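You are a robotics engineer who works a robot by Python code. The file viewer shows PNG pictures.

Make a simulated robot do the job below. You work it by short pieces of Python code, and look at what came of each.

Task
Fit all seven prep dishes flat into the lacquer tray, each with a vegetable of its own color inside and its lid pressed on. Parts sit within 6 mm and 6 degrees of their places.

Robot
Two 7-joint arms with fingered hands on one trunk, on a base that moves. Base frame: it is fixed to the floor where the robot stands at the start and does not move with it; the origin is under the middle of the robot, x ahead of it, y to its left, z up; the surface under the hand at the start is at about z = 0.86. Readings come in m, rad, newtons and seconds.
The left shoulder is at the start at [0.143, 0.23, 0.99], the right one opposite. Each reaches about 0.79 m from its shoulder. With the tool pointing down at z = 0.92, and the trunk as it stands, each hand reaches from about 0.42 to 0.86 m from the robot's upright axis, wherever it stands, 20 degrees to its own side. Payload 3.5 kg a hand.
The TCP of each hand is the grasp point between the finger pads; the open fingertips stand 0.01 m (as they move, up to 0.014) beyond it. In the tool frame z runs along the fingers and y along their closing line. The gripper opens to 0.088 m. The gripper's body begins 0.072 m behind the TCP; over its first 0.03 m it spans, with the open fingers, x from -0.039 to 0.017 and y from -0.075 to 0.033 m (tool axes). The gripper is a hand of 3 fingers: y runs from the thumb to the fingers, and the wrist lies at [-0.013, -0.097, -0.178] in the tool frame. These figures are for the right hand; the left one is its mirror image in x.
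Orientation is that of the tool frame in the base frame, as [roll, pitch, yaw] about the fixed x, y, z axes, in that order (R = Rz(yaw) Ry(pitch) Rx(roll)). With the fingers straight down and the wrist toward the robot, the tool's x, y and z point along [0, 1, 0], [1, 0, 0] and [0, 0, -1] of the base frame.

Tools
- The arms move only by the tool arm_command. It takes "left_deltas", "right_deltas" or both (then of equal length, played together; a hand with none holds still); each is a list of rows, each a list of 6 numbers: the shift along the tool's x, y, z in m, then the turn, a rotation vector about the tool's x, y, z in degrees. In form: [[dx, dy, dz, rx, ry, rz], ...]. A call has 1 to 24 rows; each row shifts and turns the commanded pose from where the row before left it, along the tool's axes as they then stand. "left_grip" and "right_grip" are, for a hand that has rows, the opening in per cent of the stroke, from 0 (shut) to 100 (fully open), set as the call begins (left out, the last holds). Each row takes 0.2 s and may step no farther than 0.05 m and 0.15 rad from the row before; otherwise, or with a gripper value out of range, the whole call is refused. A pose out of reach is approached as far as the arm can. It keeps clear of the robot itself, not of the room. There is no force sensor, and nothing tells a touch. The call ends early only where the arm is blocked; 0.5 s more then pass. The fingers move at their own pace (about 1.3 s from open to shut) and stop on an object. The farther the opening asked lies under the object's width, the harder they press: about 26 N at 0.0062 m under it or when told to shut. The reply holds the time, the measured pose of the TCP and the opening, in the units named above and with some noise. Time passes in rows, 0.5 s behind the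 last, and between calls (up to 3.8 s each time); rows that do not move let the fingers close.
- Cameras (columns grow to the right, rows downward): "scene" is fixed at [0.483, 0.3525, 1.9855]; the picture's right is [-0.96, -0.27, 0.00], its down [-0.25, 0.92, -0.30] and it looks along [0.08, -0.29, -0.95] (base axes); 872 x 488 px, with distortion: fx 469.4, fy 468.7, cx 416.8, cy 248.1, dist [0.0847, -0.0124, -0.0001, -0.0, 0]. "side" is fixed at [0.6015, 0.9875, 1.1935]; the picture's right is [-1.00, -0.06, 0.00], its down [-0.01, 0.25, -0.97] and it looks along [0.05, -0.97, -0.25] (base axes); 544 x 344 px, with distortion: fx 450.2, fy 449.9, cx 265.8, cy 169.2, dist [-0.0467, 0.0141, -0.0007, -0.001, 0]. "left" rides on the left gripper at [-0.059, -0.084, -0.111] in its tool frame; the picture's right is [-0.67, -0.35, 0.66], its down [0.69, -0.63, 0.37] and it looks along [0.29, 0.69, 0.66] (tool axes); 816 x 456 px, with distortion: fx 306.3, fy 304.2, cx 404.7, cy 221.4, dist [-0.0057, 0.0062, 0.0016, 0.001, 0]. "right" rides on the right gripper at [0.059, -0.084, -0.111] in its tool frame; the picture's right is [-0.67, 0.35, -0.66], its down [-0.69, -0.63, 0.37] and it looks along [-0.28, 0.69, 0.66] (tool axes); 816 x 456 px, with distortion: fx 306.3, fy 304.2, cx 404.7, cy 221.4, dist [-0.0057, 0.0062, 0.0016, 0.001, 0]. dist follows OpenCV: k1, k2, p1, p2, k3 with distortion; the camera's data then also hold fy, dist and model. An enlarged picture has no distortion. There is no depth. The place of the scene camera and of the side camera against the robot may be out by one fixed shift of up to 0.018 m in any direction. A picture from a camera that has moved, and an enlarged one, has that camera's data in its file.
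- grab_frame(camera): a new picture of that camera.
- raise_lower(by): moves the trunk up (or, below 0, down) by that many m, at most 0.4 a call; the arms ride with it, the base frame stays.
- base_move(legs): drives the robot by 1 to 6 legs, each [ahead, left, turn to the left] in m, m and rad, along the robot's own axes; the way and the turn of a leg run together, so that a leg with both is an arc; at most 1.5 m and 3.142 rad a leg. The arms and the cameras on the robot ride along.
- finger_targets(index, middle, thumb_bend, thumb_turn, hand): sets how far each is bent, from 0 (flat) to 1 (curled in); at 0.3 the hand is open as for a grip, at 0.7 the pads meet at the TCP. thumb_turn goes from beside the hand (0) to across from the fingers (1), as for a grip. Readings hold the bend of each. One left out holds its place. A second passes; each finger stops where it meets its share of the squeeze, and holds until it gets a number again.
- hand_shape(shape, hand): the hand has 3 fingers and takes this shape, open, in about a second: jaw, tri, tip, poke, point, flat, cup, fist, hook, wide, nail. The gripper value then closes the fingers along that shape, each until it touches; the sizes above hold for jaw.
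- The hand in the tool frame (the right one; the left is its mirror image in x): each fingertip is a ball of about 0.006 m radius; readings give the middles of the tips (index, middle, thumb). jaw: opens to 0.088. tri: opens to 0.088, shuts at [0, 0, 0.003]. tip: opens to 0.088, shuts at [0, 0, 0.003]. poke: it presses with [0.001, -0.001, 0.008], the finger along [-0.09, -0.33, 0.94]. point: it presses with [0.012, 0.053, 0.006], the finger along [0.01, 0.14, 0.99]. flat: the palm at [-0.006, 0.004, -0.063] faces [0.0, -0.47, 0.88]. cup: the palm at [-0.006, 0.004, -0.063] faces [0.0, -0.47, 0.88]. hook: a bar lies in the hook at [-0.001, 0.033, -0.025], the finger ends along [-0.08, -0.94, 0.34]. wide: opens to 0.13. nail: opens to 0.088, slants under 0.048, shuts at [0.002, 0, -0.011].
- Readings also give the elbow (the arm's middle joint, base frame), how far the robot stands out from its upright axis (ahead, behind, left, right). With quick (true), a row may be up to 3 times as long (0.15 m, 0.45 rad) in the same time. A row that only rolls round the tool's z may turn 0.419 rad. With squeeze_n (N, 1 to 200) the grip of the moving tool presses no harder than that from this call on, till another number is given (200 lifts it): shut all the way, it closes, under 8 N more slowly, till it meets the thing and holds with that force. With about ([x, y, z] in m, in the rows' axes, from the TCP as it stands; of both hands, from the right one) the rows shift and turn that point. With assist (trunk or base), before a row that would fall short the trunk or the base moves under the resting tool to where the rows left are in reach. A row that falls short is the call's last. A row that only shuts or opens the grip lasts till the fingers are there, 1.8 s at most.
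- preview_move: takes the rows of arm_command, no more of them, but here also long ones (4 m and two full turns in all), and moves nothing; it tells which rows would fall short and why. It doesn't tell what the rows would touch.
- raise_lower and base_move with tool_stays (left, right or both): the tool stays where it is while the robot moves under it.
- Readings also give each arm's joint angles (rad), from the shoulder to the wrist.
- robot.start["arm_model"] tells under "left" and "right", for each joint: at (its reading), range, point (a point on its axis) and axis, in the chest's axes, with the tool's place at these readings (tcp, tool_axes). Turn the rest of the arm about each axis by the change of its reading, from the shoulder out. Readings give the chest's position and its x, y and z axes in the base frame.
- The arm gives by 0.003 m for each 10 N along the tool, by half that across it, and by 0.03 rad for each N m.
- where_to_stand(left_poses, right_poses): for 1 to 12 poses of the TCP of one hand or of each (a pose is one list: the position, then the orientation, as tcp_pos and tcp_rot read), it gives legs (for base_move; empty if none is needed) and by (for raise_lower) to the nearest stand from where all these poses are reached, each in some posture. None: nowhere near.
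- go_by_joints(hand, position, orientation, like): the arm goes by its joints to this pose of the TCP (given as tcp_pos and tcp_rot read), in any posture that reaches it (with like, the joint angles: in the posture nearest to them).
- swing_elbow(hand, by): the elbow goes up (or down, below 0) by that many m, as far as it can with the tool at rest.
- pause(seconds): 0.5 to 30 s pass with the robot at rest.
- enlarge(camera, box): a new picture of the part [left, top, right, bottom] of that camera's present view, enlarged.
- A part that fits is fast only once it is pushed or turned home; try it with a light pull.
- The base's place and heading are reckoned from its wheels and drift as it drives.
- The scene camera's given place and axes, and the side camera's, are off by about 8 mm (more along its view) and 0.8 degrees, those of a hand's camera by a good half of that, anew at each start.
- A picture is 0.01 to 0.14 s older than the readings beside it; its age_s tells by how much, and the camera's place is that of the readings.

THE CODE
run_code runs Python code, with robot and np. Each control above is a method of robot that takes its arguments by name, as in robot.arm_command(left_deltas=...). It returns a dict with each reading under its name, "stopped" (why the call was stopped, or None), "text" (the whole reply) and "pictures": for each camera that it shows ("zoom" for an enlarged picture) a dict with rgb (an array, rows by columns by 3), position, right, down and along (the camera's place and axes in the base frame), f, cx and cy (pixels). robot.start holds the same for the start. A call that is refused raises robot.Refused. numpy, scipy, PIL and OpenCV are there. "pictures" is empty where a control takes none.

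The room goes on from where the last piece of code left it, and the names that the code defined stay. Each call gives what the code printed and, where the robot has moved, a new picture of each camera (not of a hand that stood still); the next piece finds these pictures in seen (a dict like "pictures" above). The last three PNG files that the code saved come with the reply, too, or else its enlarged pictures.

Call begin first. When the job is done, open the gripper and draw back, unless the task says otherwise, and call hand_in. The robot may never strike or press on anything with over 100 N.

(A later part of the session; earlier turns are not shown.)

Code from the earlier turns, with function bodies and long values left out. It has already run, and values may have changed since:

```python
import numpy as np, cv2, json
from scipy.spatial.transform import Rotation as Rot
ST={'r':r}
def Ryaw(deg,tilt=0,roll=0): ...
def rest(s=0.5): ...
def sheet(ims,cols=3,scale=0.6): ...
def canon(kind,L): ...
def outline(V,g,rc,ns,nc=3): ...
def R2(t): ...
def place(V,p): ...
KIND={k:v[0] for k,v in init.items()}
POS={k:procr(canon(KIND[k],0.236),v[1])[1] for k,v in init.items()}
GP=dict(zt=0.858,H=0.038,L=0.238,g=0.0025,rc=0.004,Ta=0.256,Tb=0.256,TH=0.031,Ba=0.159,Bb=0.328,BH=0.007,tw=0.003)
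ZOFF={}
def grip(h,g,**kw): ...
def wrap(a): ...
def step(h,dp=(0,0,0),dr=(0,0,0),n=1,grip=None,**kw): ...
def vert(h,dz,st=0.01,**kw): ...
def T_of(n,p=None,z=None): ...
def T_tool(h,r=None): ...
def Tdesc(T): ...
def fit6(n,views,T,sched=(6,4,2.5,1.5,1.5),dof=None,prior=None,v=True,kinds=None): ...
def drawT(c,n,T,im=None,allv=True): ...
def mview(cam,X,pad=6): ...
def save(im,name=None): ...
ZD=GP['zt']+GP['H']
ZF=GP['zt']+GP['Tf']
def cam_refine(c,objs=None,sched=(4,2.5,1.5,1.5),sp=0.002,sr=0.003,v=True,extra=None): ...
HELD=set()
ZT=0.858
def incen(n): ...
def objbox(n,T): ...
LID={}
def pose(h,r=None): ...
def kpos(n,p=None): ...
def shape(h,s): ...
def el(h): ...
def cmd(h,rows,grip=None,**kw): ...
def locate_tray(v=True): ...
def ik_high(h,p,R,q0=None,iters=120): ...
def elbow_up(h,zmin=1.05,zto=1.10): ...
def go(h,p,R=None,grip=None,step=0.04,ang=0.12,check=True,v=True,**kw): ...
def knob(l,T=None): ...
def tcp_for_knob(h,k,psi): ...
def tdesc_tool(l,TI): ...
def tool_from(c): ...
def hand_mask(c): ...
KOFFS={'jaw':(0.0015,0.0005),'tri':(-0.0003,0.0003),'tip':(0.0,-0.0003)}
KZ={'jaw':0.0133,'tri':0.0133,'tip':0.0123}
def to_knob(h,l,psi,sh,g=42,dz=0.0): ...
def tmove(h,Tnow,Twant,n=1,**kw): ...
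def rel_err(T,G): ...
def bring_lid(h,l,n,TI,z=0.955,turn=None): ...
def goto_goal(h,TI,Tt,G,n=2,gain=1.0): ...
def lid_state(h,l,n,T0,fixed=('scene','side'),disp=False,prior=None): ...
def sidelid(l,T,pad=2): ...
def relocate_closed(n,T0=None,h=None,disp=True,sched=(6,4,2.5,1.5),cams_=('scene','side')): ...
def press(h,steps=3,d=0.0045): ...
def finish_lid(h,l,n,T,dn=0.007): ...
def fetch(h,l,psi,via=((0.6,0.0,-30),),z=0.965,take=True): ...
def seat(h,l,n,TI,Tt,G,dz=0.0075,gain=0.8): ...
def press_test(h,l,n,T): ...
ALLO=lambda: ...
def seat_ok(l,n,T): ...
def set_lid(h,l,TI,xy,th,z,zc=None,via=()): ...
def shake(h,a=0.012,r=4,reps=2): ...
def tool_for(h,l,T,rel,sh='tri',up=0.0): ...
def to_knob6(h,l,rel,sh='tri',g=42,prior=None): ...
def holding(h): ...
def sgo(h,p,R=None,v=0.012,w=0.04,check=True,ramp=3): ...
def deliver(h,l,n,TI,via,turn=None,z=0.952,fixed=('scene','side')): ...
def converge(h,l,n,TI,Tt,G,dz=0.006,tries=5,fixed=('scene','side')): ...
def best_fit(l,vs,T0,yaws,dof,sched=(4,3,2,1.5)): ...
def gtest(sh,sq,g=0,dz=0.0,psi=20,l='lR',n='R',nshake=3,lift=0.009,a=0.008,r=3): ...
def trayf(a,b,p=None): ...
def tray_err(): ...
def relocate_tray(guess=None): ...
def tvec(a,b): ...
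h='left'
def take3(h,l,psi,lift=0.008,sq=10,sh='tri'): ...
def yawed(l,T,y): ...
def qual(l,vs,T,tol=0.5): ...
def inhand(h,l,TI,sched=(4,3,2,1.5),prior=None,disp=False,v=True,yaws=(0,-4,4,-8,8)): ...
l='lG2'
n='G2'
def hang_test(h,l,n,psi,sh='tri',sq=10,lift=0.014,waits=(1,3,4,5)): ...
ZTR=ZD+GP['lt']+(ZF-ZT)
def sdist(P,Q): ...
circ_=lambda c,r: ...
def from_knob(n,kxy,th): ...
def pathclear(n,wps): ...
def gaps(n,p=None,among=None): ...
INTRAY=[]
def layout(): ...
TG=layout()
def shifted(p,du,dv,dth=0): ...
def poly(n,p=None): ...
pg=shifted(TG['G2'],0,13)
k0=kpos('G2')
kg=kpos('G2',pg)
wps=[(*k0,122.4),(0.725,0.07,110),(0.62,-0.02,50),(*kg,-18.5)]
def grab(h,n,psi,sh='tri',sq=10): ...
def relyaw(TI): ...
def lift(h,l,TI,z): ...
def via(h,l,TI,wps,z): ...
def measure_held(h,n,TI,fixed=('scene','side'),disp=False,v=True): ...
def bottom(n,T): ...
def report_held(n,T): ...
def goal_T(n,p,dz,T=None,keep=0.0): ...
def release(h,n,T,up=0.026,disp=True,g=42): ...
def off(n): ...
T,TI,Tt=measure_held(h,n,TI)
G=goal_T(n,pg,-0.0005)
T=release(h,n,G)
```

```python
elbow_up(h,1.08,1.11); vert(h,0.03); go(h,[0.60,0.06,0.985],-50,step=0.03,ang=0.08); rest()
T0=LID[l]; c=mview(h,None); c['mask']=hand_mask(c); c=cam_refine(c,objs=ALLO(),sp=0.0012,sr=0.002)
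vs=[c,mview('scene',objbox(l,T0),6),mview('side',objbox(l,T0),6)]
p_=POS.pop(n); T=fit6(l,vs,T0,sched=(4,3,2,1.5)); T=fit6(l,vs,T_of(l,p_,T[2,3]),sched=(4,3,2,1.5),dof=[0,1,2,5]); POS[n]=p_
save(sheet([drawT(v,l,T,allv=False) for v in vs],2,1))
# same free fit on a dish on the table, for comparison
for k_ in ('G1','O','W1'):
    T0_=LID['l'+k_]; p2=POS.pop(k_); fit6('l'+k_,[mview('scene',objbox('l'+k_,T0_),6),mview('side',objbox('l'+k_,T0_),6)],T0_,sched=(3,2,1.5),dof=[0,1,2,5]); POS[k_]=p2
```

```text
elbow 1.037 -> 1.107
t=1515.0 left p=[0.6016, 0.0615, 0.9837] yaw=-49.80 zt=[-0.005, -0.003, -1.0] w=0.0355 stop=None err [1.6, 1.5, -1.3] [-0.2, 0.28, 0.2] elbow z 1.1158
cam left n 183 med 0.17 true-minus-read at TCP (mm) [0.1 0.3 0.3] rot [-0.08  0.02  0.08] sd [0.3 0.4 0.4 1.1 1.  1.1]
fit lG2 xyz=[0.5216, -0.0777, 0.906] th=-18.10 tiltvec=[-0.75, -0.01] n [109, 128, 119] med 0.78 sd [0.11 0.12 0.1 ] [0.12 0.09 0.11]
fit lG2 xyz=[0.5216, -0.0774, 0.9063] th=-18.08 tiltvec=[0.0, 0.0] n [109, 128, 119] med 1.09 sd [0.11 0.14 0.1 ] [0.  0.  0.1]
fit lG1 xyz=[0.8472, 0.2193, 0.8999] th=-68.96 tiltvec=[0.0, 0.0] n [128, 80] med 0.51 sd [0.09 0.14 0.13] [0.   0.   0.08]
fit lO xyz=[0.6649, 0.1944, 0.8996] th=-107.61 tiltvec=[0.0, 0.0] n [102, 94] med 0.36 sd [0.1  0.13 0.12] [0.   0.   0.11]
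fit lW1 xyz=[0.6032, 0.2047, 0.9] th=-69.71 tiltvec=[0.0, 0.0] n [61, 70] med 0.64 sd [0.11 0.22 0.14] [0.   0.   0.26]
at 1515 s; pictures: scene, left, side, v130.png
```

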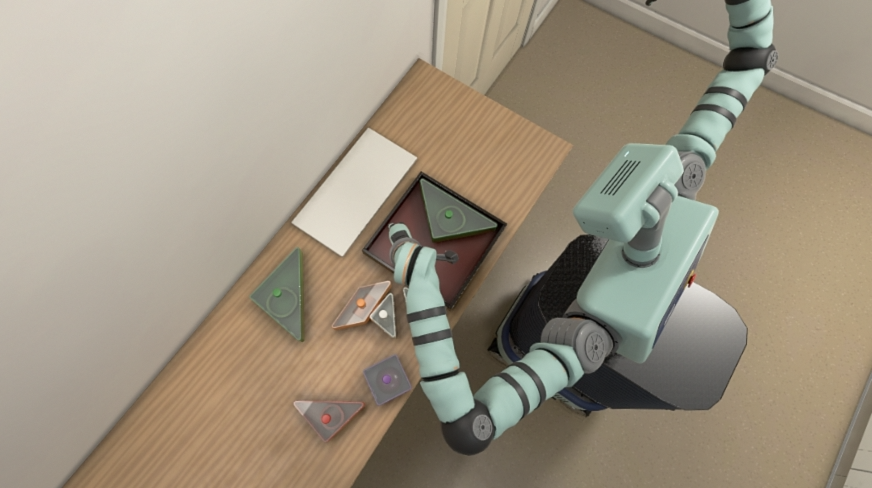

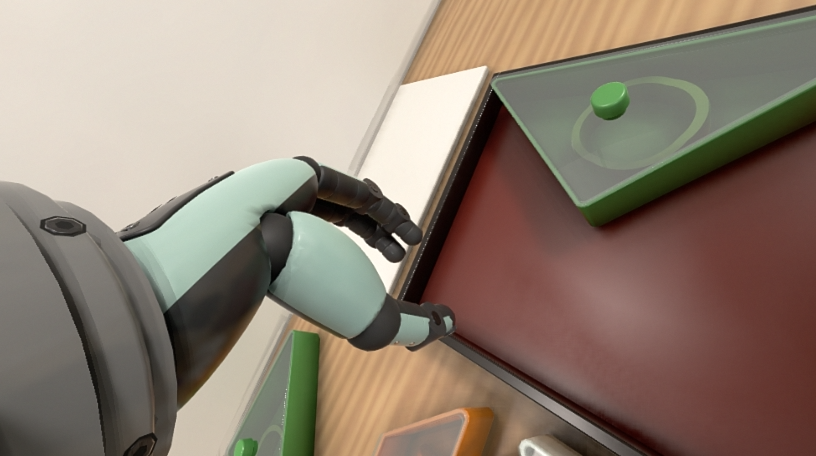

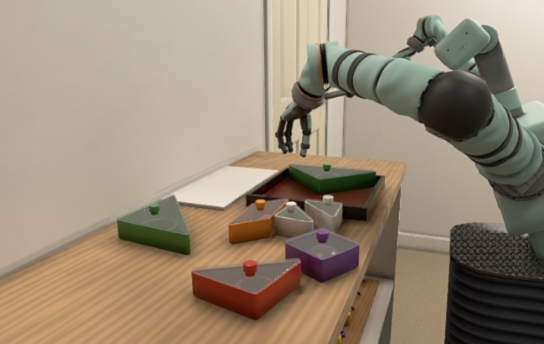

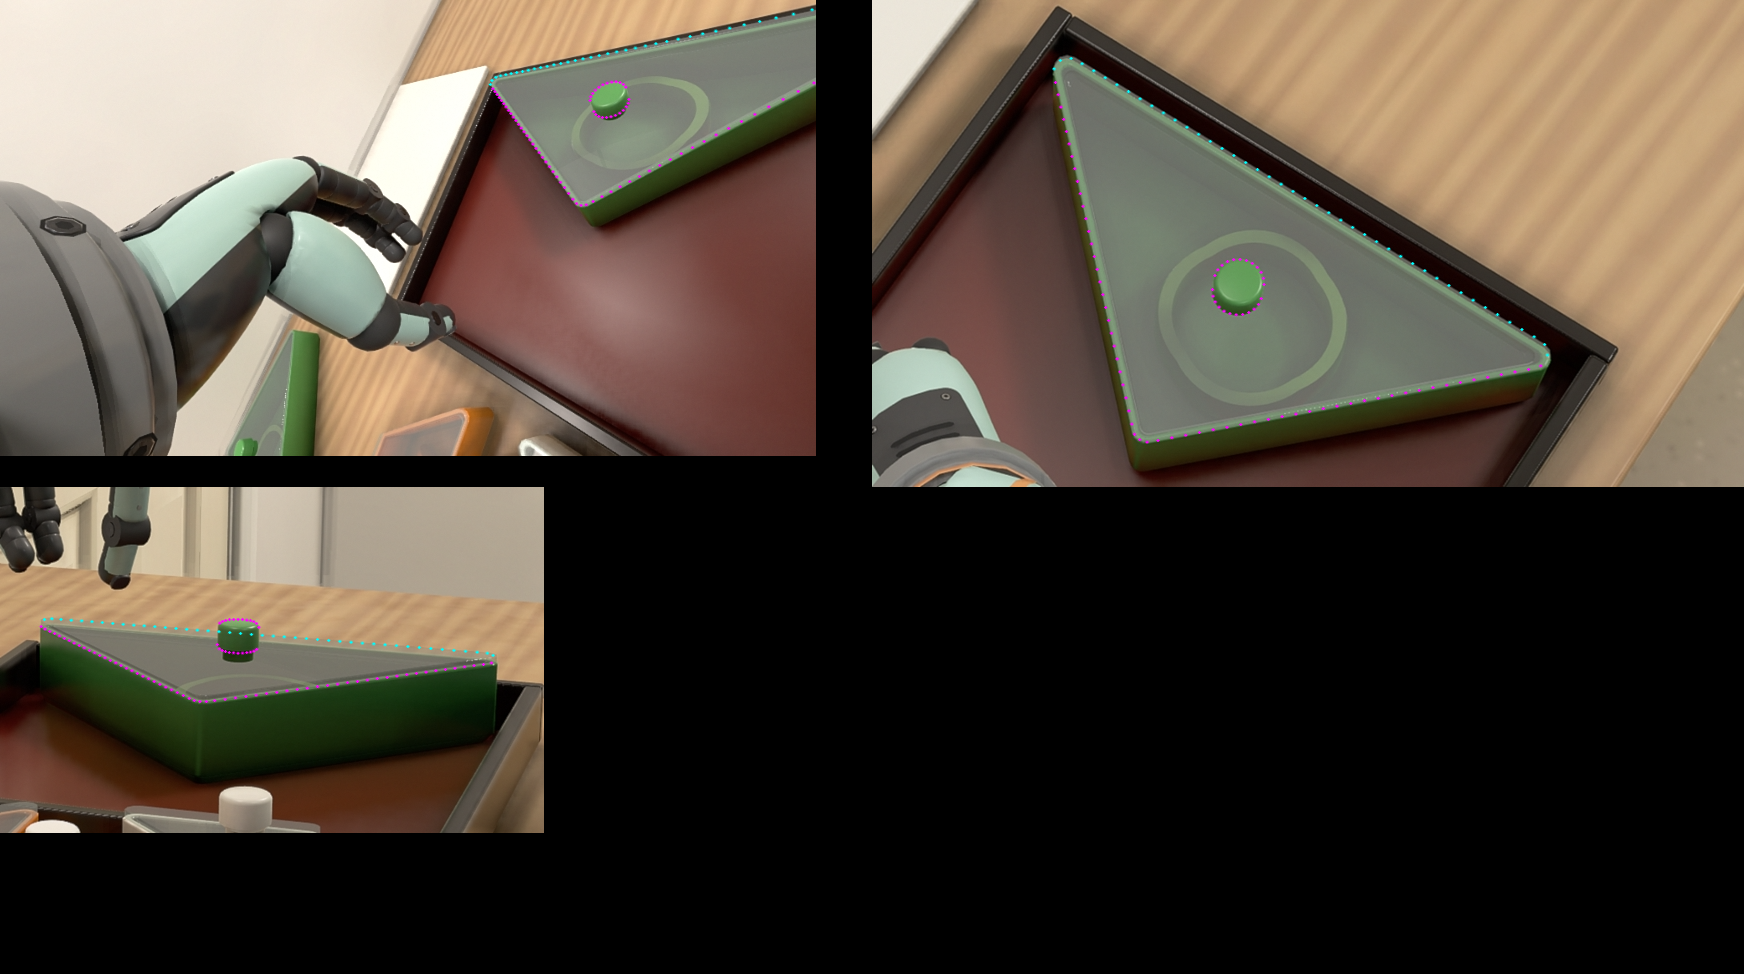

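```python
ZF=ZT+0.006; ZTR=ZD+GP['lt']+0.006; ZOFF[n]=0.006
relocate_closed(n,None,h,disp=False); off(n)
def standing(h,n,T0,fixed=('scene','side'),sched=(4,3,2,1.5),dof=(0,1,5)):
    l='l'+n; rest(); c=mview(h,None); c['mask']=hand_mask(c); c=cam_refine(c,objs=ALLO(),sp=0.0012,sr=0.002,v=False); Tt=tool_from(c)
    vs=[c]+[mview(k,objbox(l,T0)) for k in fixed]
    T=fit6(l,vs,T0,sched=sched,dof=list(dof),prior=[0.003]*3+[0.02,0.02,0.05],v=False); return T,Tt
def pose2(T): return np.r_[T[:2,3],np.arctan2(T[1,0],T[0,0])]
def sym(n,p,T):
    k={'Q':np.pi/2,'Pm':np.pi}.get(KIND[n],2*np.pi); p=p.copy(); p[2]+=np.round((pose2(T)[2]-p[2])/k)*k; return p
def slide(h,n,p,psi=None,sh='tri',TI=None,tries=4,tol=(0.7,0.45),hover=0.0008,rel=True):
    l='l'+n
    if TI is None: TI=grab(h,n,psi,sh); step(h,(0,0,hover),n=1)
    T=T_tool(h)@TI
    for i in range(tries+1):
        T,Tt=standing(h,n,T_of(l,pose2(T),ZTR),dof=range(6)); p=sym(n,p,T); e=R2(POS['T'][2]).T@(pose2(T)-p)[:2]*1000; a=np.degrees(wrap(pose2(T)[2]-p[2]))
        print('  slide',i,'err',np.round(e,1),round(a,2),'z %.1f'%((T[2,3]-ZTR)*1000),'tilt',np.round(np.degrees(T[:2,2]),1),{k:float(v) for k,v in gaps(n,pose2(T)).items()})
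        if i==tries or (np.abs(e).max()<tol[0] and abs(a)<tol[1]): break
        D=T_of(l,p,0)@np.linalg.inv(T_of(l,pose2(T),0)); tmove(h,Tt,D@Tt,max(2,int(np.linalg.norm(e)/2.5))); holding(h); T=D@T
    if not rel: return T
    step(h,(0,0,-hover-0.0003),n=1); return release(h,n,T,disp=False)
k=knob(l); go(h,[*tcp_for_knob(h,k,-95),0.965],-95,step=0.03,ang=0.08); elbow_up(h,1.08,1.11)
T=slide(h,n,shifted(TG[n],0,-0.7),-95); print(el(h))
```

```text
fit lG2 xyz=[0.5216, -0.0777, 0.906] th=-18.19 tiltvec=[0.0, 0.0] n [109, 128, 119] med 1.14 sd [0.12 0.11 0.  ] [0.  0.  0.1]
G2 off place: fwd 0.2 left 12.8 turn 0.34 {'far': 11.1, 'near': 11.8, 'right': 13.5}
t=1518.4 left p=[0.5222, -0.0698, 0.9668] yaw=-95.07 zt=[-0.001, -0.001, -1.0] w=0.0355 stop=None err [-2.5, -0.2, 1.8] [-0.03, 0.06, -0.07] elbow z 1.1218
last correction [0.2 0.1 0.8]
    knob base in tool [-0.6, -1.1, 11.5] normal tilt(deg) [-0.28, 0.29] yaw 76.58 q 80 0 [[-8.4, 24.1], [7.5, 23.9], [-0.7, -25.1]] 0.0355
    knob base in tool [0.1, -1.3, 11.1] normal tilt(deg) [0.44, 0.34] yaw 76.70 q 73 0 [[-7.2, 9.8], [7.3, 14.1], [-0.1, -12.5]] 0.0142
  slide 0 err [-0.4 14.5] 0.73 z 1.0 tilt [-0.4 -1.2] {'far': 11.4, 'near': 11.5, 'right': 13.8}
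  slide 1 err [-0.   1.1] 1.36 z 1.0 tilt [-0.3 -0.6] {'far': 10.7, 'near': 12.2, 'right': -0.7}
  slide 2 err [ 0.4 -0.9] 0.14 z 0.6 tilt [-0.2 -0.2] {'far': 10.9, 'near': 11.9, 'right': -0.5}
  slide 3 err [ 0.5 -0.4] 0.16 z 0.4 tilt [-0.1  0.1] {'far': 10.8, 'near': 12.1, 'right': -0.0}
fit lG2 xyz=[0.5186, -0.0898, 0.906] th=-18.59 tiltvec=[0.0, 0.0] n [90, 42, 119] med 0.74 sd [0.14 0.13 0.  ] [0.   0.   0.12]
G2 off place: fwd 1.2 left 0.4 turn -0.06 {'far': 10.3, 'near': 12.6, 'right': 1.6}
elbow=[0.4501, 0.2884, 1.1158] q=[2.314, 1.307, -1.578, 1.883, 2.553, -1.122, -0.103]
at 1537 s; pictures: scene, left, side, 3686_zoom.png, 3692_zoom.png, 3693_zoom.png
```

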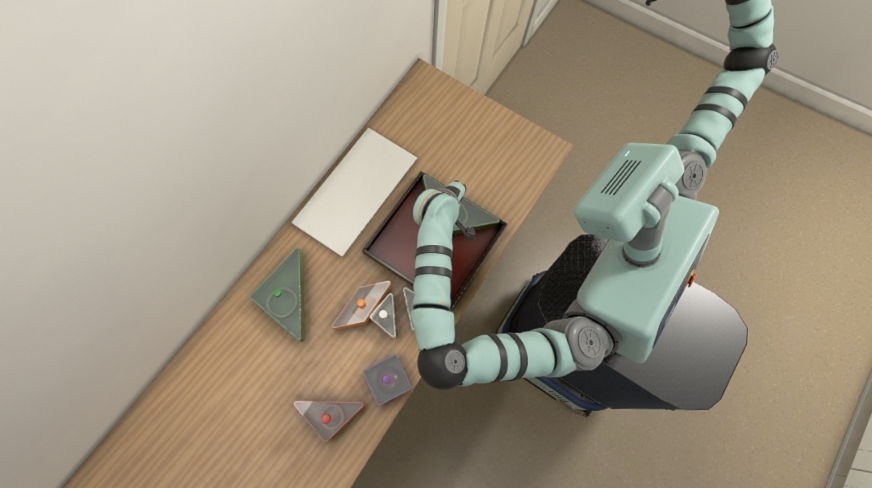

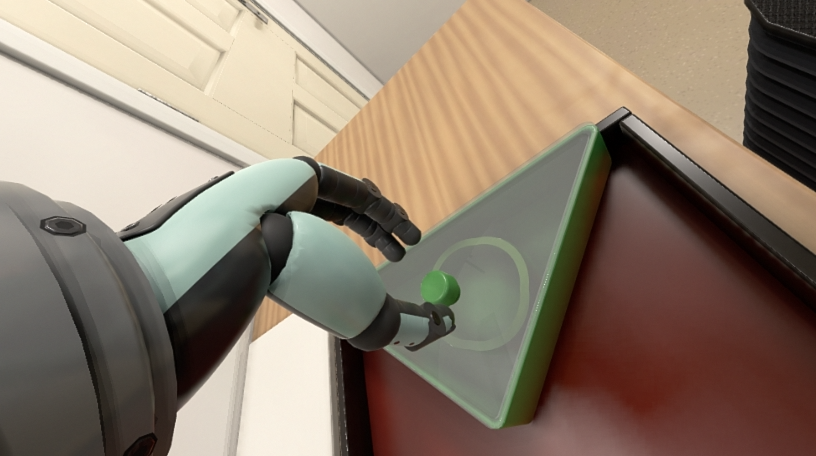

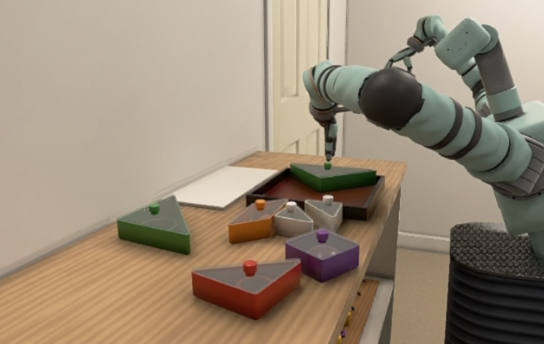

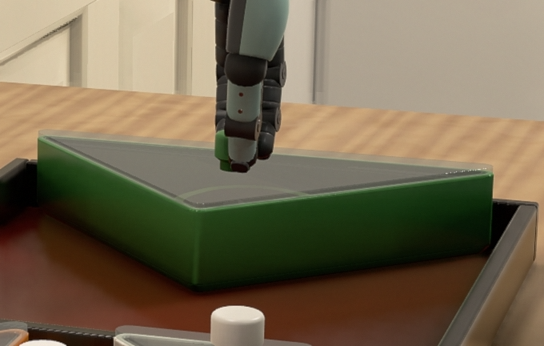

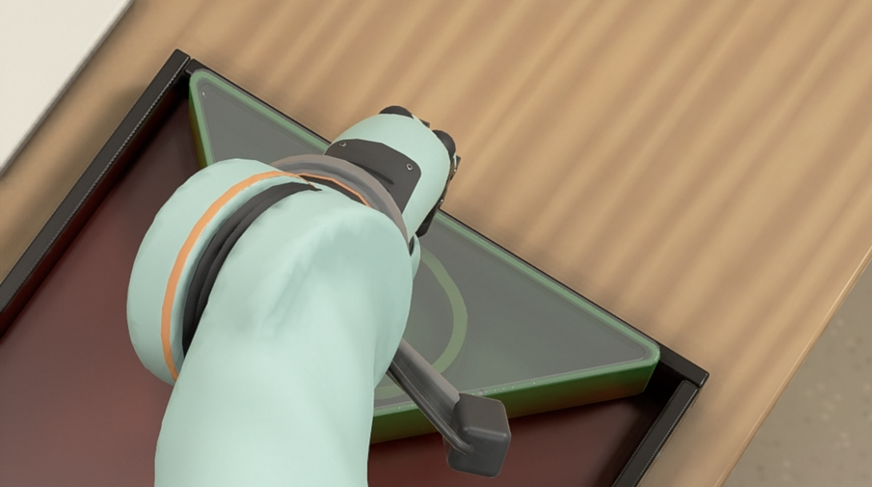

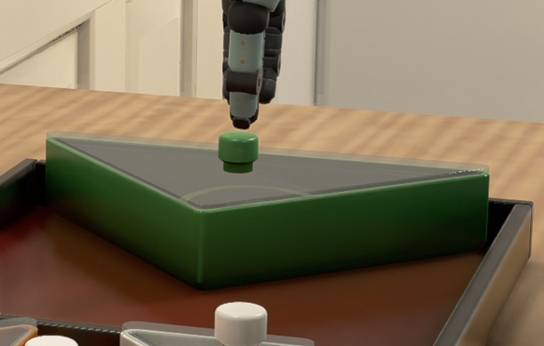

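```python
vert(h,0.04,0.012); go(h,[0.68,0.10,0.99],-40,step=0.03,ang=0.08); rest()
locate_tray(); TG=layout(); relocate_closed('G2',None,h,disp=False); off('G2')
n='O'; l='lO'; relocate_closed(n,None,h,disp=False)
uv=lambda u,v: np.array([0.947*u+0.32*v,-0.32*u+0.947*v])
pg=shifted(TG[n],7,18); print(gaps(n,pg)); th0=np.degrees(POS[n][2]); th1=np.degrees(pg[2])
wps=[(*kpos(n),th0),(*uv(0.585,0.225),th0),(*uv(0.50,0.205),th1),(*kpos(n,pg),th1)]
pathclear(n,wps)
for psi in (-65,-75):
    for w in wps: e,E,q=ik_high(h,np.r_[w[:2],0.97],psi); e2,E2,q2=ik_high(h,np.r_[w[:2],0.915],psi); print(psi,np.round(w,3),round(e,4),np.round(E,3),round(e2,4),np.round(E2,3),np.round(q2,2))
```

```text
t=1542.2 left p=[0.6821, 0.1014, 0.9893] yaw=-40.06 zt=[0.003, -0.004, -1.0] w=0.0368 stop=None err [2.1, 1.4, -0.7] [-0.21, -0.16, -0.06] elbow z 1.1156
fit T xyz=[0.5429, -0.0135, 0.888] th=-18.56 tiltvec=[0.0, 0.0] n [142, 155, 39, 67, 21, 25] med 0.44 sd [0.06 0.07 0.  ] [0.   0.   0.04]
fit lG2 xyz=[0.5185, -0.091, 0.906] th=-18.40 tiltvec=[0.0, 0.0] n [17, 128, 118] med 0.78 sd [0.12 0.1  0.  ] [0.   0.   0.09]
G2 off place: fwd 1.5 left -0.7 turn 0.16 {'far': 9.9, 'near': 13.0, 'right': 0.4}
fit lO xyz=[0.6647, 0.1948, 0.9] th=-107.94 tiltvec=[0.0, 0.0] n [30, 46, 94] med 0.64 sd [0.11 0.16 0.  ] [0.   0.   0.12]
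{'near': np.float64(8.1), 'G2': np.float64(12.2)}
[   0.665    0.195 -107.942] -> [ 6.26000e-01  2.60000e-02 -1.07942e+02] {'G2': 19, 'kW1': 19, 'W1': 3}
[ 6.26000e-01  2.60000e-02 -1.07942e+02] -> [ 5.39000e-01  3.40000e-02 -1.08562e+02] {'G2': -17}
[ 5.39000e-01  3.40000e-02 -1.08562e+02] -> [ 4.60000e-01  2.00000e-03 -1.08562e+02] {'G2': 6}
-65 [   0.665    0.195 -107.942] 0.0 [0.369 0.391 1.12 ] 0.0 [0.37  0.397 1.108] [ 2.83  1.72 -2.5   1.55  2.73 -1.16 -0.49]
-65 [ 6.26000e-01  2.60000e-02 -1.07942e+02] 0.0 [0.418 0.343 1.122] 0.0 [0.419 0.343 1.12 ] [ 2.5   1.5  -2.01  1.81  2.36 -0.93  0.05]
-65 [ 5.39000e-01  3.40000e-02 -1.08562e+02] 0.0 [0.38  0.382 1.121] 0.0 [0.38  0.382 1.12 ] [ 2.74  1.66 -2.16  2.17  2.18 -0.92  0.33]
-65 [ 4.60000e-01  2.00000e-03 -1.08562e+02] 0.0 [0.377 0.377 1.133] 0.0 [0.385 0.377 1.122] [ 2.66  1.65 -1.94  2.43  2.   -0.97  0.76]
-75 [   0.665    0.195 -107.942] 0.0 [0.392 0.393 1.081] 0.0 [0.385 0.397 1.086] [ 2.38  1.73 -1.99  1.48  2.8  -1.36 -0.57]
-75 [ 6.26000e-01  2.60000e-02 -1.07942e+02] 0.0 [0.423 0.337 1.121] 0.0 [0.423 0.336 1.122] [ 2.5   1.47 -2.04  1.74  2.57 -0.98 -0.25]
-75 [ 5.39000e-01  3.40000e-02 -1.08562e+02] 0.0 [0.384 0.379 1.12 ] 0.0 [0.384 0.379 1.12 ] [ 2.71  1.65 -2.16  2.11  2.37 -0.93  0.02]
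-75 [ 4.60000e-01  2.00000e-03 -1.08562e+02] 0.0 [0.379 0.377 1.13 ] 0.0 [0.386 0.378 1.12 ] [ 2.65  1.65 -1.95  2.38  2.15 -0.92  0.43]
at 1543 s; pictures: scene, left, side, 3709_zoom.png, 3711_zoom.png, 3712_zoom.png
```

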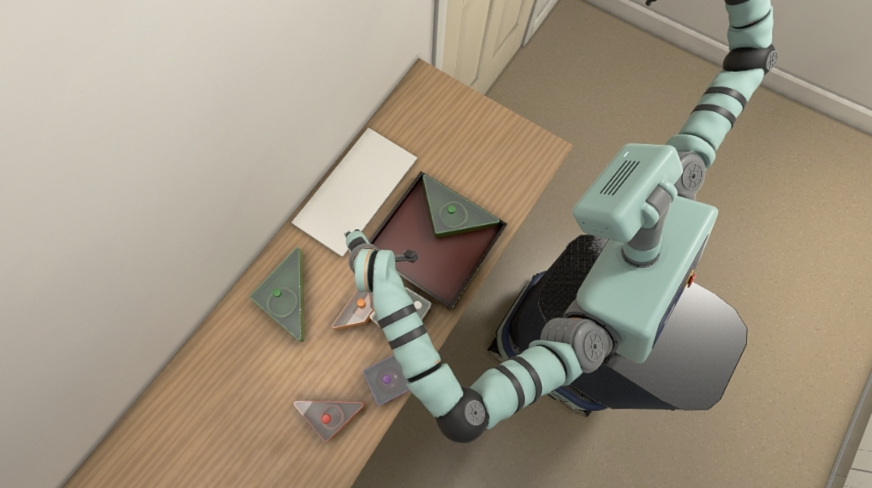

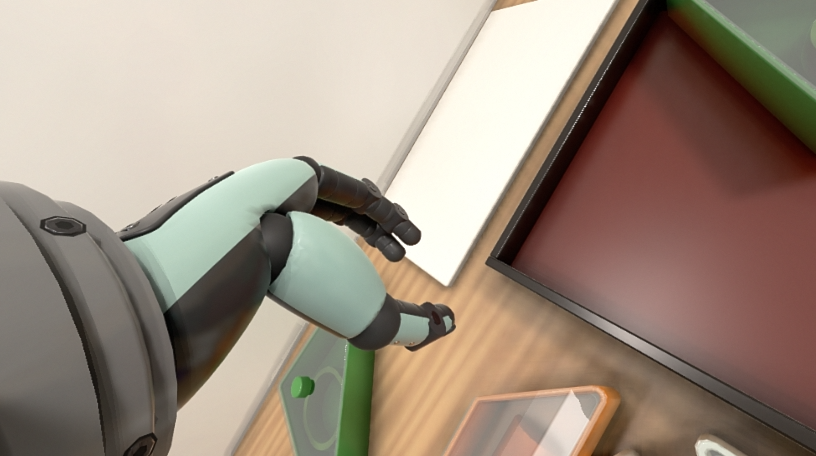

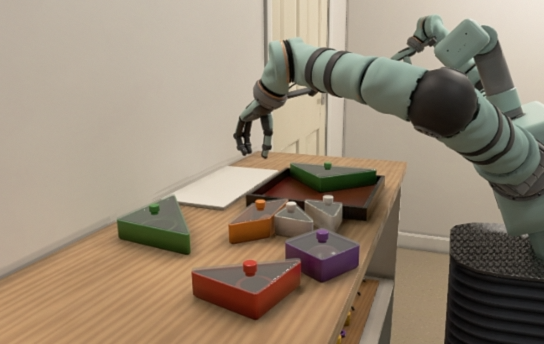

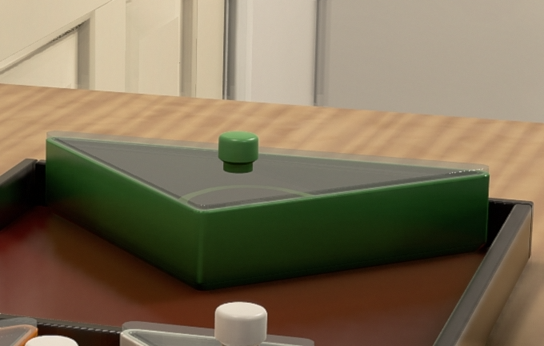

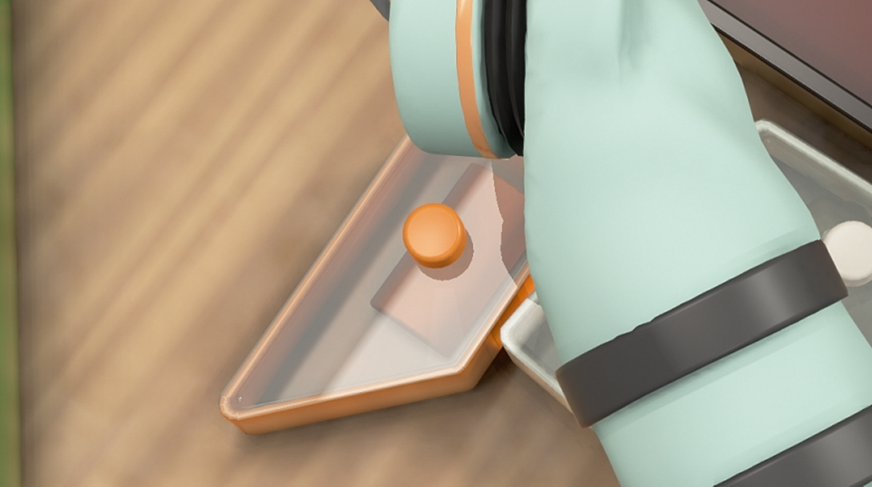

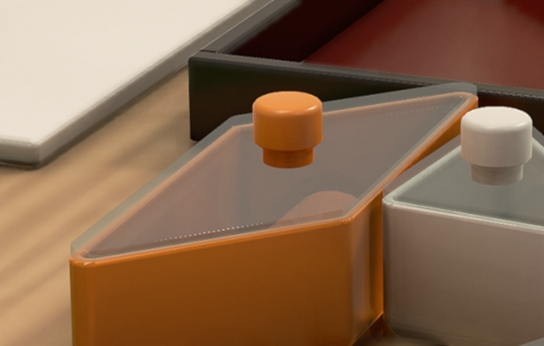

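```python
wps=[(*kpos(n),th0),(*uv(0.59,0.24),th0),(*uv(0.49,0.226),th1),(*kpos(n,pg),th1)]; pathclear(n,wps)
k=knob(l); go(h,[*tcp_for_knob(h,k,-65),0.96],-65,step=0.025,ang=0.07); elbow_up(h,1.08,1.11); print(el(h))
TI=grab(h,n,-65); print(el(h)); step(h,tvec(0.003,0)+[0,0,0.001],n=2); TI=lift(h,l,TI,0.966); TI=via(h,l,TI,wps[1:],0.966)
T,TI,Tt=measure_held(h,n,TI,disp=True); report_held(n,T); print(el(h))
```

```text
[   0.665    0.195 -107.942] -> [ 6.36000e-01  3.80000e-02 -1.07942e+02] {'kW1': 19, 'W1': 3}
[ 6.36000e-01  3.80000e-02 -1.07942e+02] -> [ 5.36000e-01  5.70000e-02 -1.08562e+02] {'G2': -2, 'W2': 5}
[ 5.36000e-01  5.70000e-02 -1.08562e+02] -> [ 4.60000e-01  2.00000e-03 -1.08562e+02] {'G2': 12, 'W2': 5}
t=1545.1 left p=[0.6649, 0.1952, 0.9598] yaw=-65.10 zt=[0.001, -0.007, -1.0] w=0.0368 stop=None err [-0.4, 1.2, -0.2] [-0.39, -0.06, -0.1] elbow z 1.0839
elbow=[0.3754, 0.4075, 1.0839] q=[2.34, 1.784, -1.756, 1.518, 2.67, -1.431, -0.243]
last correction [ 0.  -0.1  0.2]
    knob base in tool [0.8, -0.3, 11.3] normal tilt(deg) [-0.16, 0.16] yaw -42.78 q 79 0 [[-7.6, 25.0], [6.8, 24.1], [0.2, -25.3]] 0.0368
    knob base in tool [1.6, -1.4, 11.0] normal tilt(deg) [0.24, -0.13] yaw -41.95 q 66 0 [[-7.0, 8.0], [6.5, 14.7], [0.4, -13.0]] 0.0128
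elbow=[0.3728, 0.4127, 1.0714] q=[2.232, 1.817, -1.772, 1.607, 2.606, -1.267, -0.335]
    knob base in tool [2.8, -1.6, 11.5] normal tilt(deg) [-0.4, -1.3] yaw -39.89 q 62 0 [[-7.1, 5.3], [6.8, 13.3], [0.6, -11.2]] 0.0095
    knob base in tool [2.3, -1.0, 13.6] normal tilt(deg) [-5.06, -2.2] yaw -42.04 q 50 0 [[-7.1, 5.3], [6.8, 13.3], [0.6, -11.2]] 0.0105
    knob base in tool [3.1, -1.3, 11.9] normal tilt(deg) [-0.06, -0.98] yaw -40.39 q 57 0 [[-7.1, 5.3], [6.8, 13.3], [0.6, -11.2]] 0.0106
    knob base in tool [4.7, -2.2, 13.8] normal tilt(deg) [1.04, -6.42] yaw -38.87 q 44 0 [[-7.1, 5.3], [6.8, 13.3], [0.6, -11.2]] 0.0106
fit lO xyz=[0.4667, 0.0039, 0.9493] th=-105.82 tiltvec=[6.12, 0.77] n [58, 28, 66] med 1.03 sd [0.21 0.34 0.24] [0.22 0.31 0.24]
    knob base in tool [6.1, -1.3, 15.4] normal tilt(deg) [1.73, -5.97] yaw -37.85 0.0106
   bottom z 0.9006..0.9145 gaps(bottom) {'near': 10.7, 'G2': 12.4} gaps(top) {'near': 12.7, 'G2': 8.2}
elbow=[0.3828, 0.3812, 1.1245] q=[2.641, 1.662, -1.731, 2.33, 2.269, -1.143, 0.663]
at 1567 s; pictures: scene, left, side, v131.png
```

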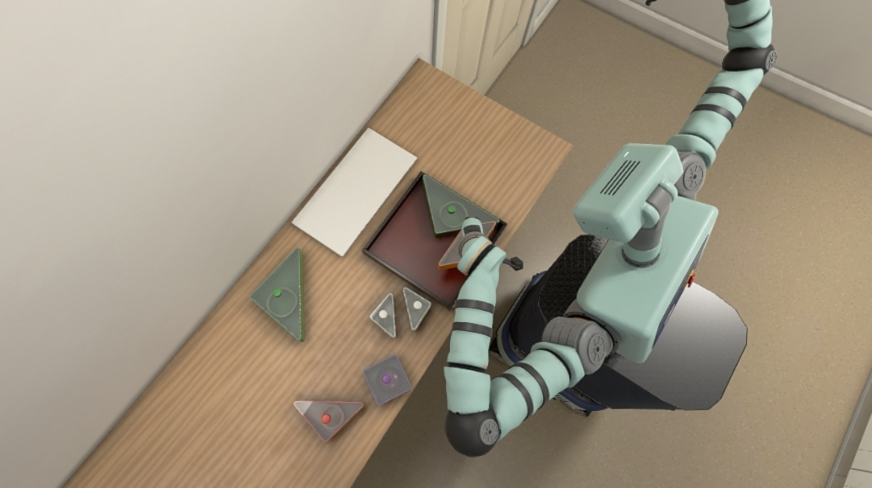

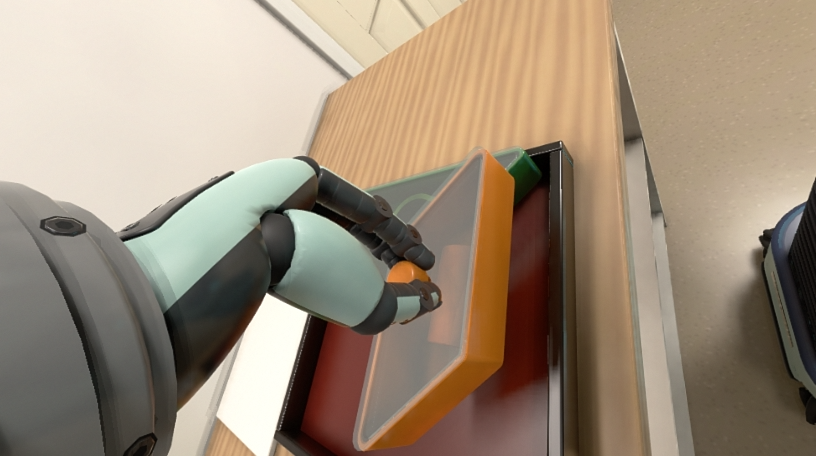

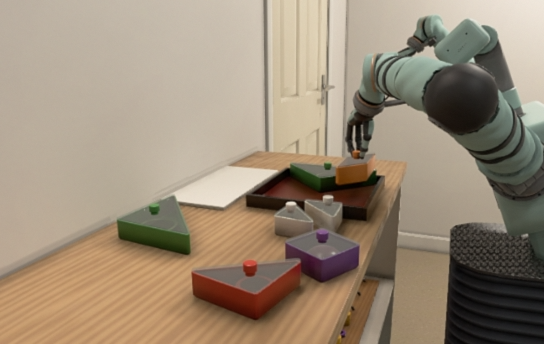

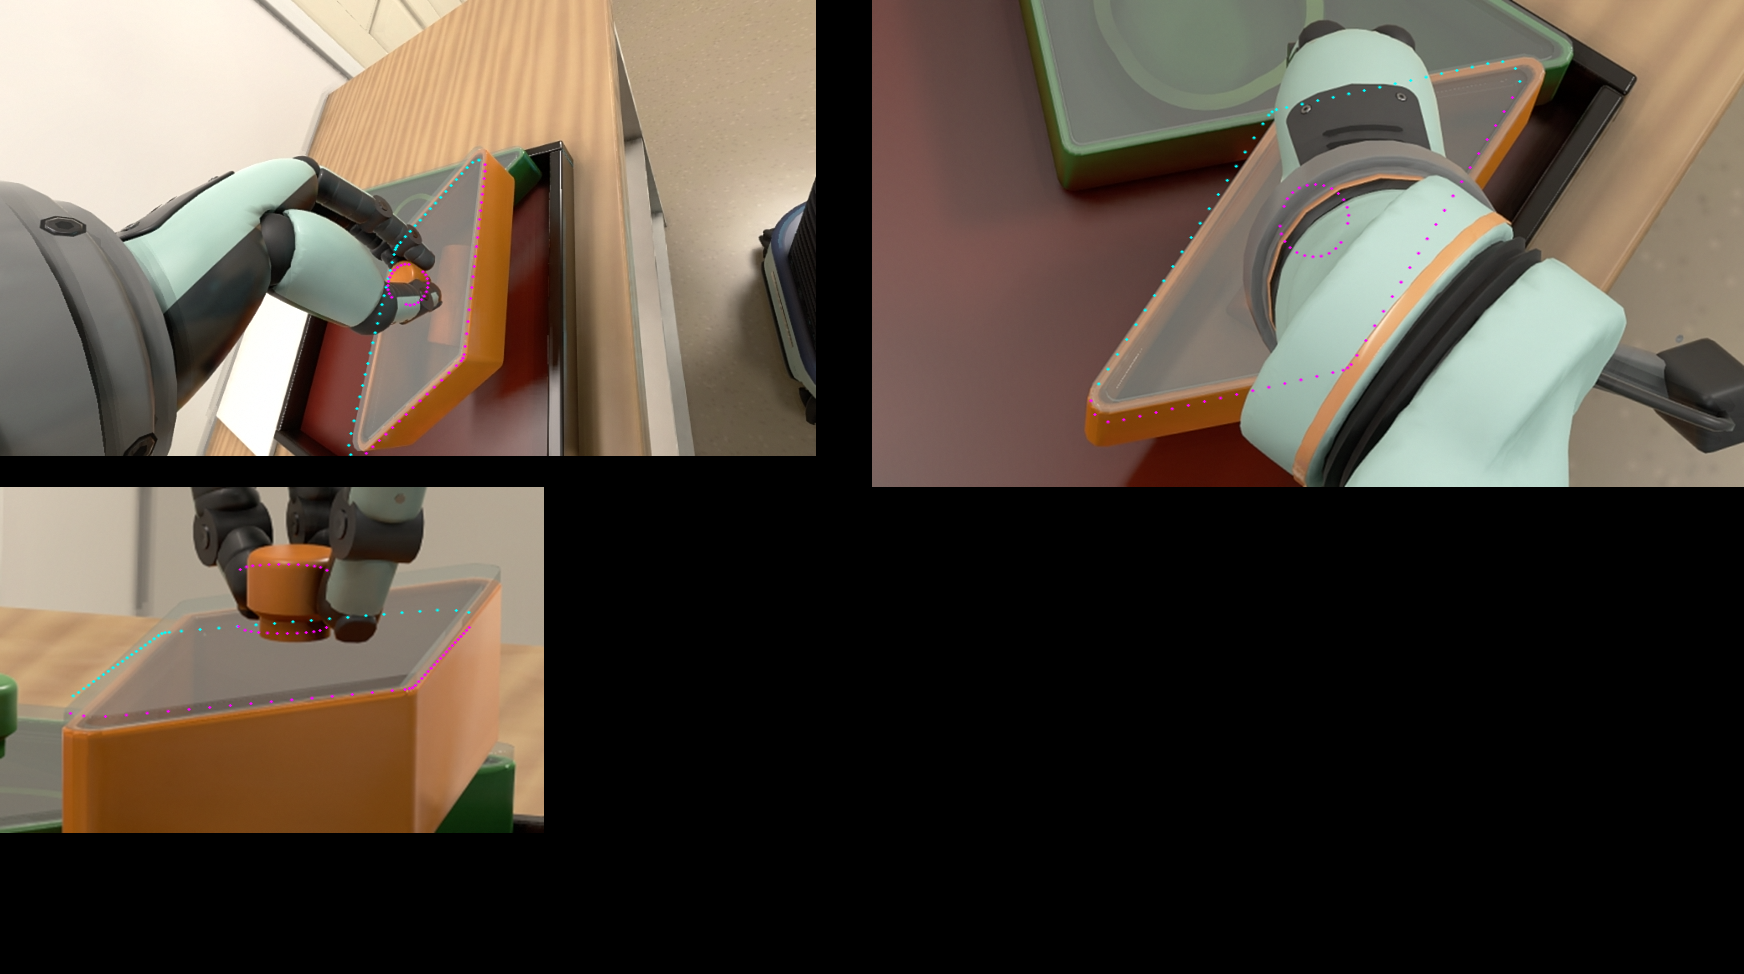

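```python
def nominal(l,TI,k=(0.002,-0.0015,0.012)):
    N=np.eye(4); N[:3,:3]=Ryaw(0).T@np.block([[R2(np.radians(relyaw(TI))),np.zeros((2,1))],[np.zeros((1,2)),np.ones((1,1))]])
    N[:3,3]=np.array(k)-N[:3,:3]@np.r_[incen(l),0]; return N
def measure_held(h,n,TI,fixed=('scene','side'),disp=False,v=True,yaws=(0,-3,3)):
    l='l'+n; rest(); c=mview(h,None); c['mask']=hand_mask(c); c=cam_refine(c,objs=ALLO(),sp=0.0012,sr=0.002,v=False); Tt=tool_from(c)
    vs=[c]+[mview(k,objbox(l,Tt@TI),8) for k in fixed]; out=[]
    for T0 in [Tt@TI]+[yawed(l,Tt@nominal(l,TI),y) for y in yaws]:
        T=fit6(l,vs,T0,sched=(4,3,2,1.5),prior=[0.002]*3+[0.04]*3,v=False); out.append((qual(l,vs,T),T))
    q,T=max(out,key=lambda a:a[0]); TI=np.linalg.inv(Tt)@T
    if v: print('  held',Tdesc(T),[int(a[0]) for a in out],'\n     ',tdesc_tool(l,TI),ST['r'][h+'_gripper_width'])
    if disp: save(sheet([drawT(x,l,T,allv=False) for x in vs],2,1))
    return T,TI,Tt
print(tdesc_tool(l,nominal(l,TI)))
T,TI,Tt=measure_held(h,n,TI,disp=True); report_held(n,T)
```

```text
knob base in tool [2.0, -1.5, 12.0] normal tilt(deg) [-0.0, -0.0] yaw -37.85
  held xyz=[0.4645, 0.0033, 0.9528] th=-108.72 tiltvec=[0.8, 1.2] [95, 124, 124, 126] 
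      knob base in tool [3.8, -1.6, 11.9] normal tilt(deg) [-0.66, -1.21] yaw -40.77 0.0106
   bottom z 0.9099..0.9117 gaps(bottom) {'near': 10.9, 'G2': 12.6} gaps(top) {'near': 11.9, 'G2': 11.7}
at 1568 s; pictures: scene, side, v132.png
```

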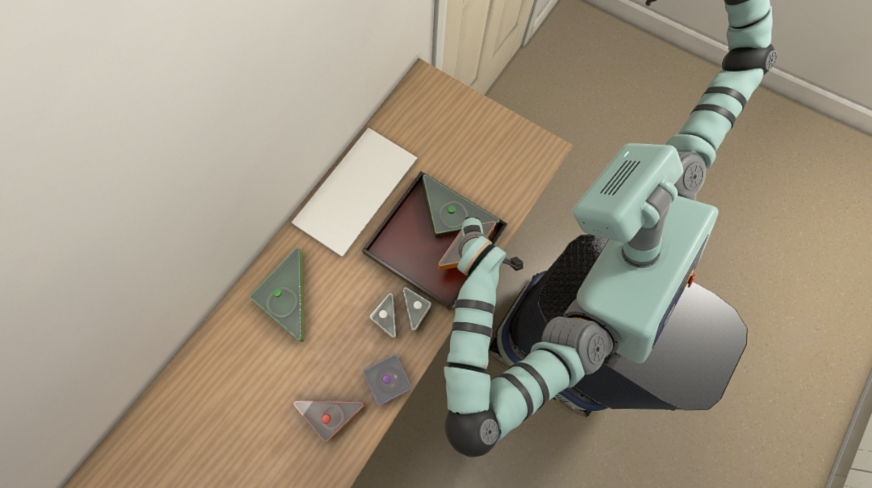

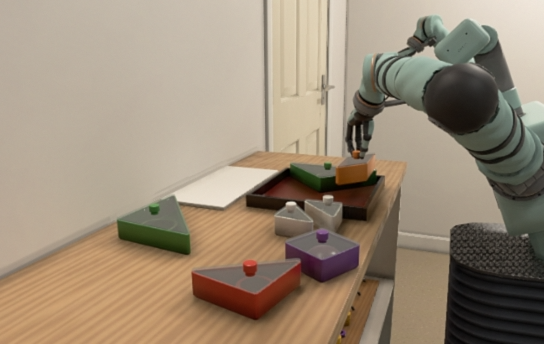

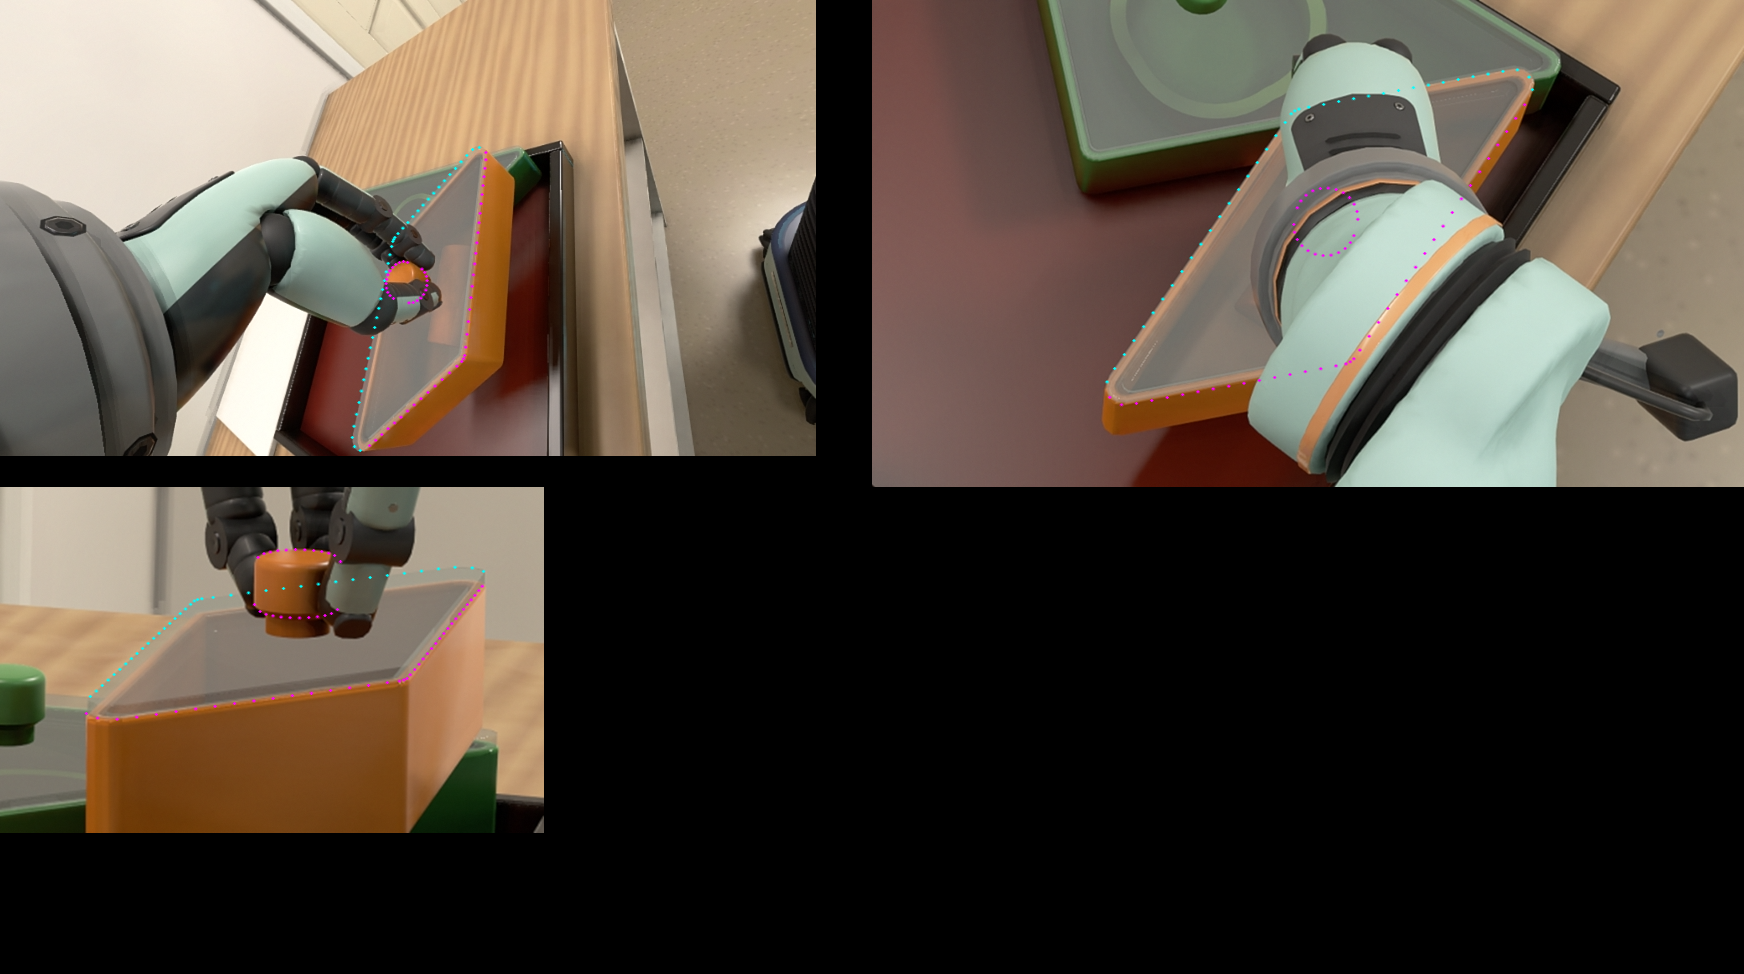

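```python
vert(h,-(T[2,3]-ZTR)+0.003,0.007); step(h,(0,0,-0.0035),n=2); rest(); T=T_tool(h)@TI; print(el(h))
T=release(h,n,T)
def grab(h,n,psi,sh='tri',sq=10,want=-0.0006):
    l='l'+n; sx=1 if h=='left' else -1
    if ST['r'][h+'_shape']!=sh: vert(h,0.014); shape(h,sh)
    KOFFS[sh]=(want,KOFFS[sh][1]); TI=to_knob(h,l,psi,sh)
    for i in range(3):
        k=TI[:3,:3]@np.r_[incen(l),0]+TI[:3,3]; e=np.array([k[0]-want*sx,k[1]-KOFFS[sh][1],k[2]-KZ[sh]])
        if abs(e[0])<0.0006 and abs(e[1])<0.0015 and abs(e[2])<0.0012: break
        cmd(h,[list(np.r_[e*[0.8,0.6,0.7],0,0,0])]); rest(); TI[:3,3]-=e*[0.8,0.6,0.7]; TI=inhand(h,l,TI,prior=[0.002]*3+[0.003,0.003,0.01])
    grip(h,0,squeeze_n=sq); rest(); TI=inhand(h,l,TI,yaws=(0,)); holding(h); HELD.add(n); return TI
```

```text
elbow=[0.3848, 0.3843, 1.1129] q=[2.527, 1.665, -1.761, 2.414, 2.072, -1.018, 0.689]
fit lO xyz=[0.4651, 0.0008, 0.906] th=-108.74 tiltvec=[0.0, 0.0] n [89, 17, 87] med 1.15 sd [0.15 0.22 0.  ] [0.   0.   0.15]
O off place: fwd 12.3 left 19.0 turn -0.17 {'near': 13.2, 'G2': 9.2}
at 1574 s; pictures: scene, left, side, v133.png
```

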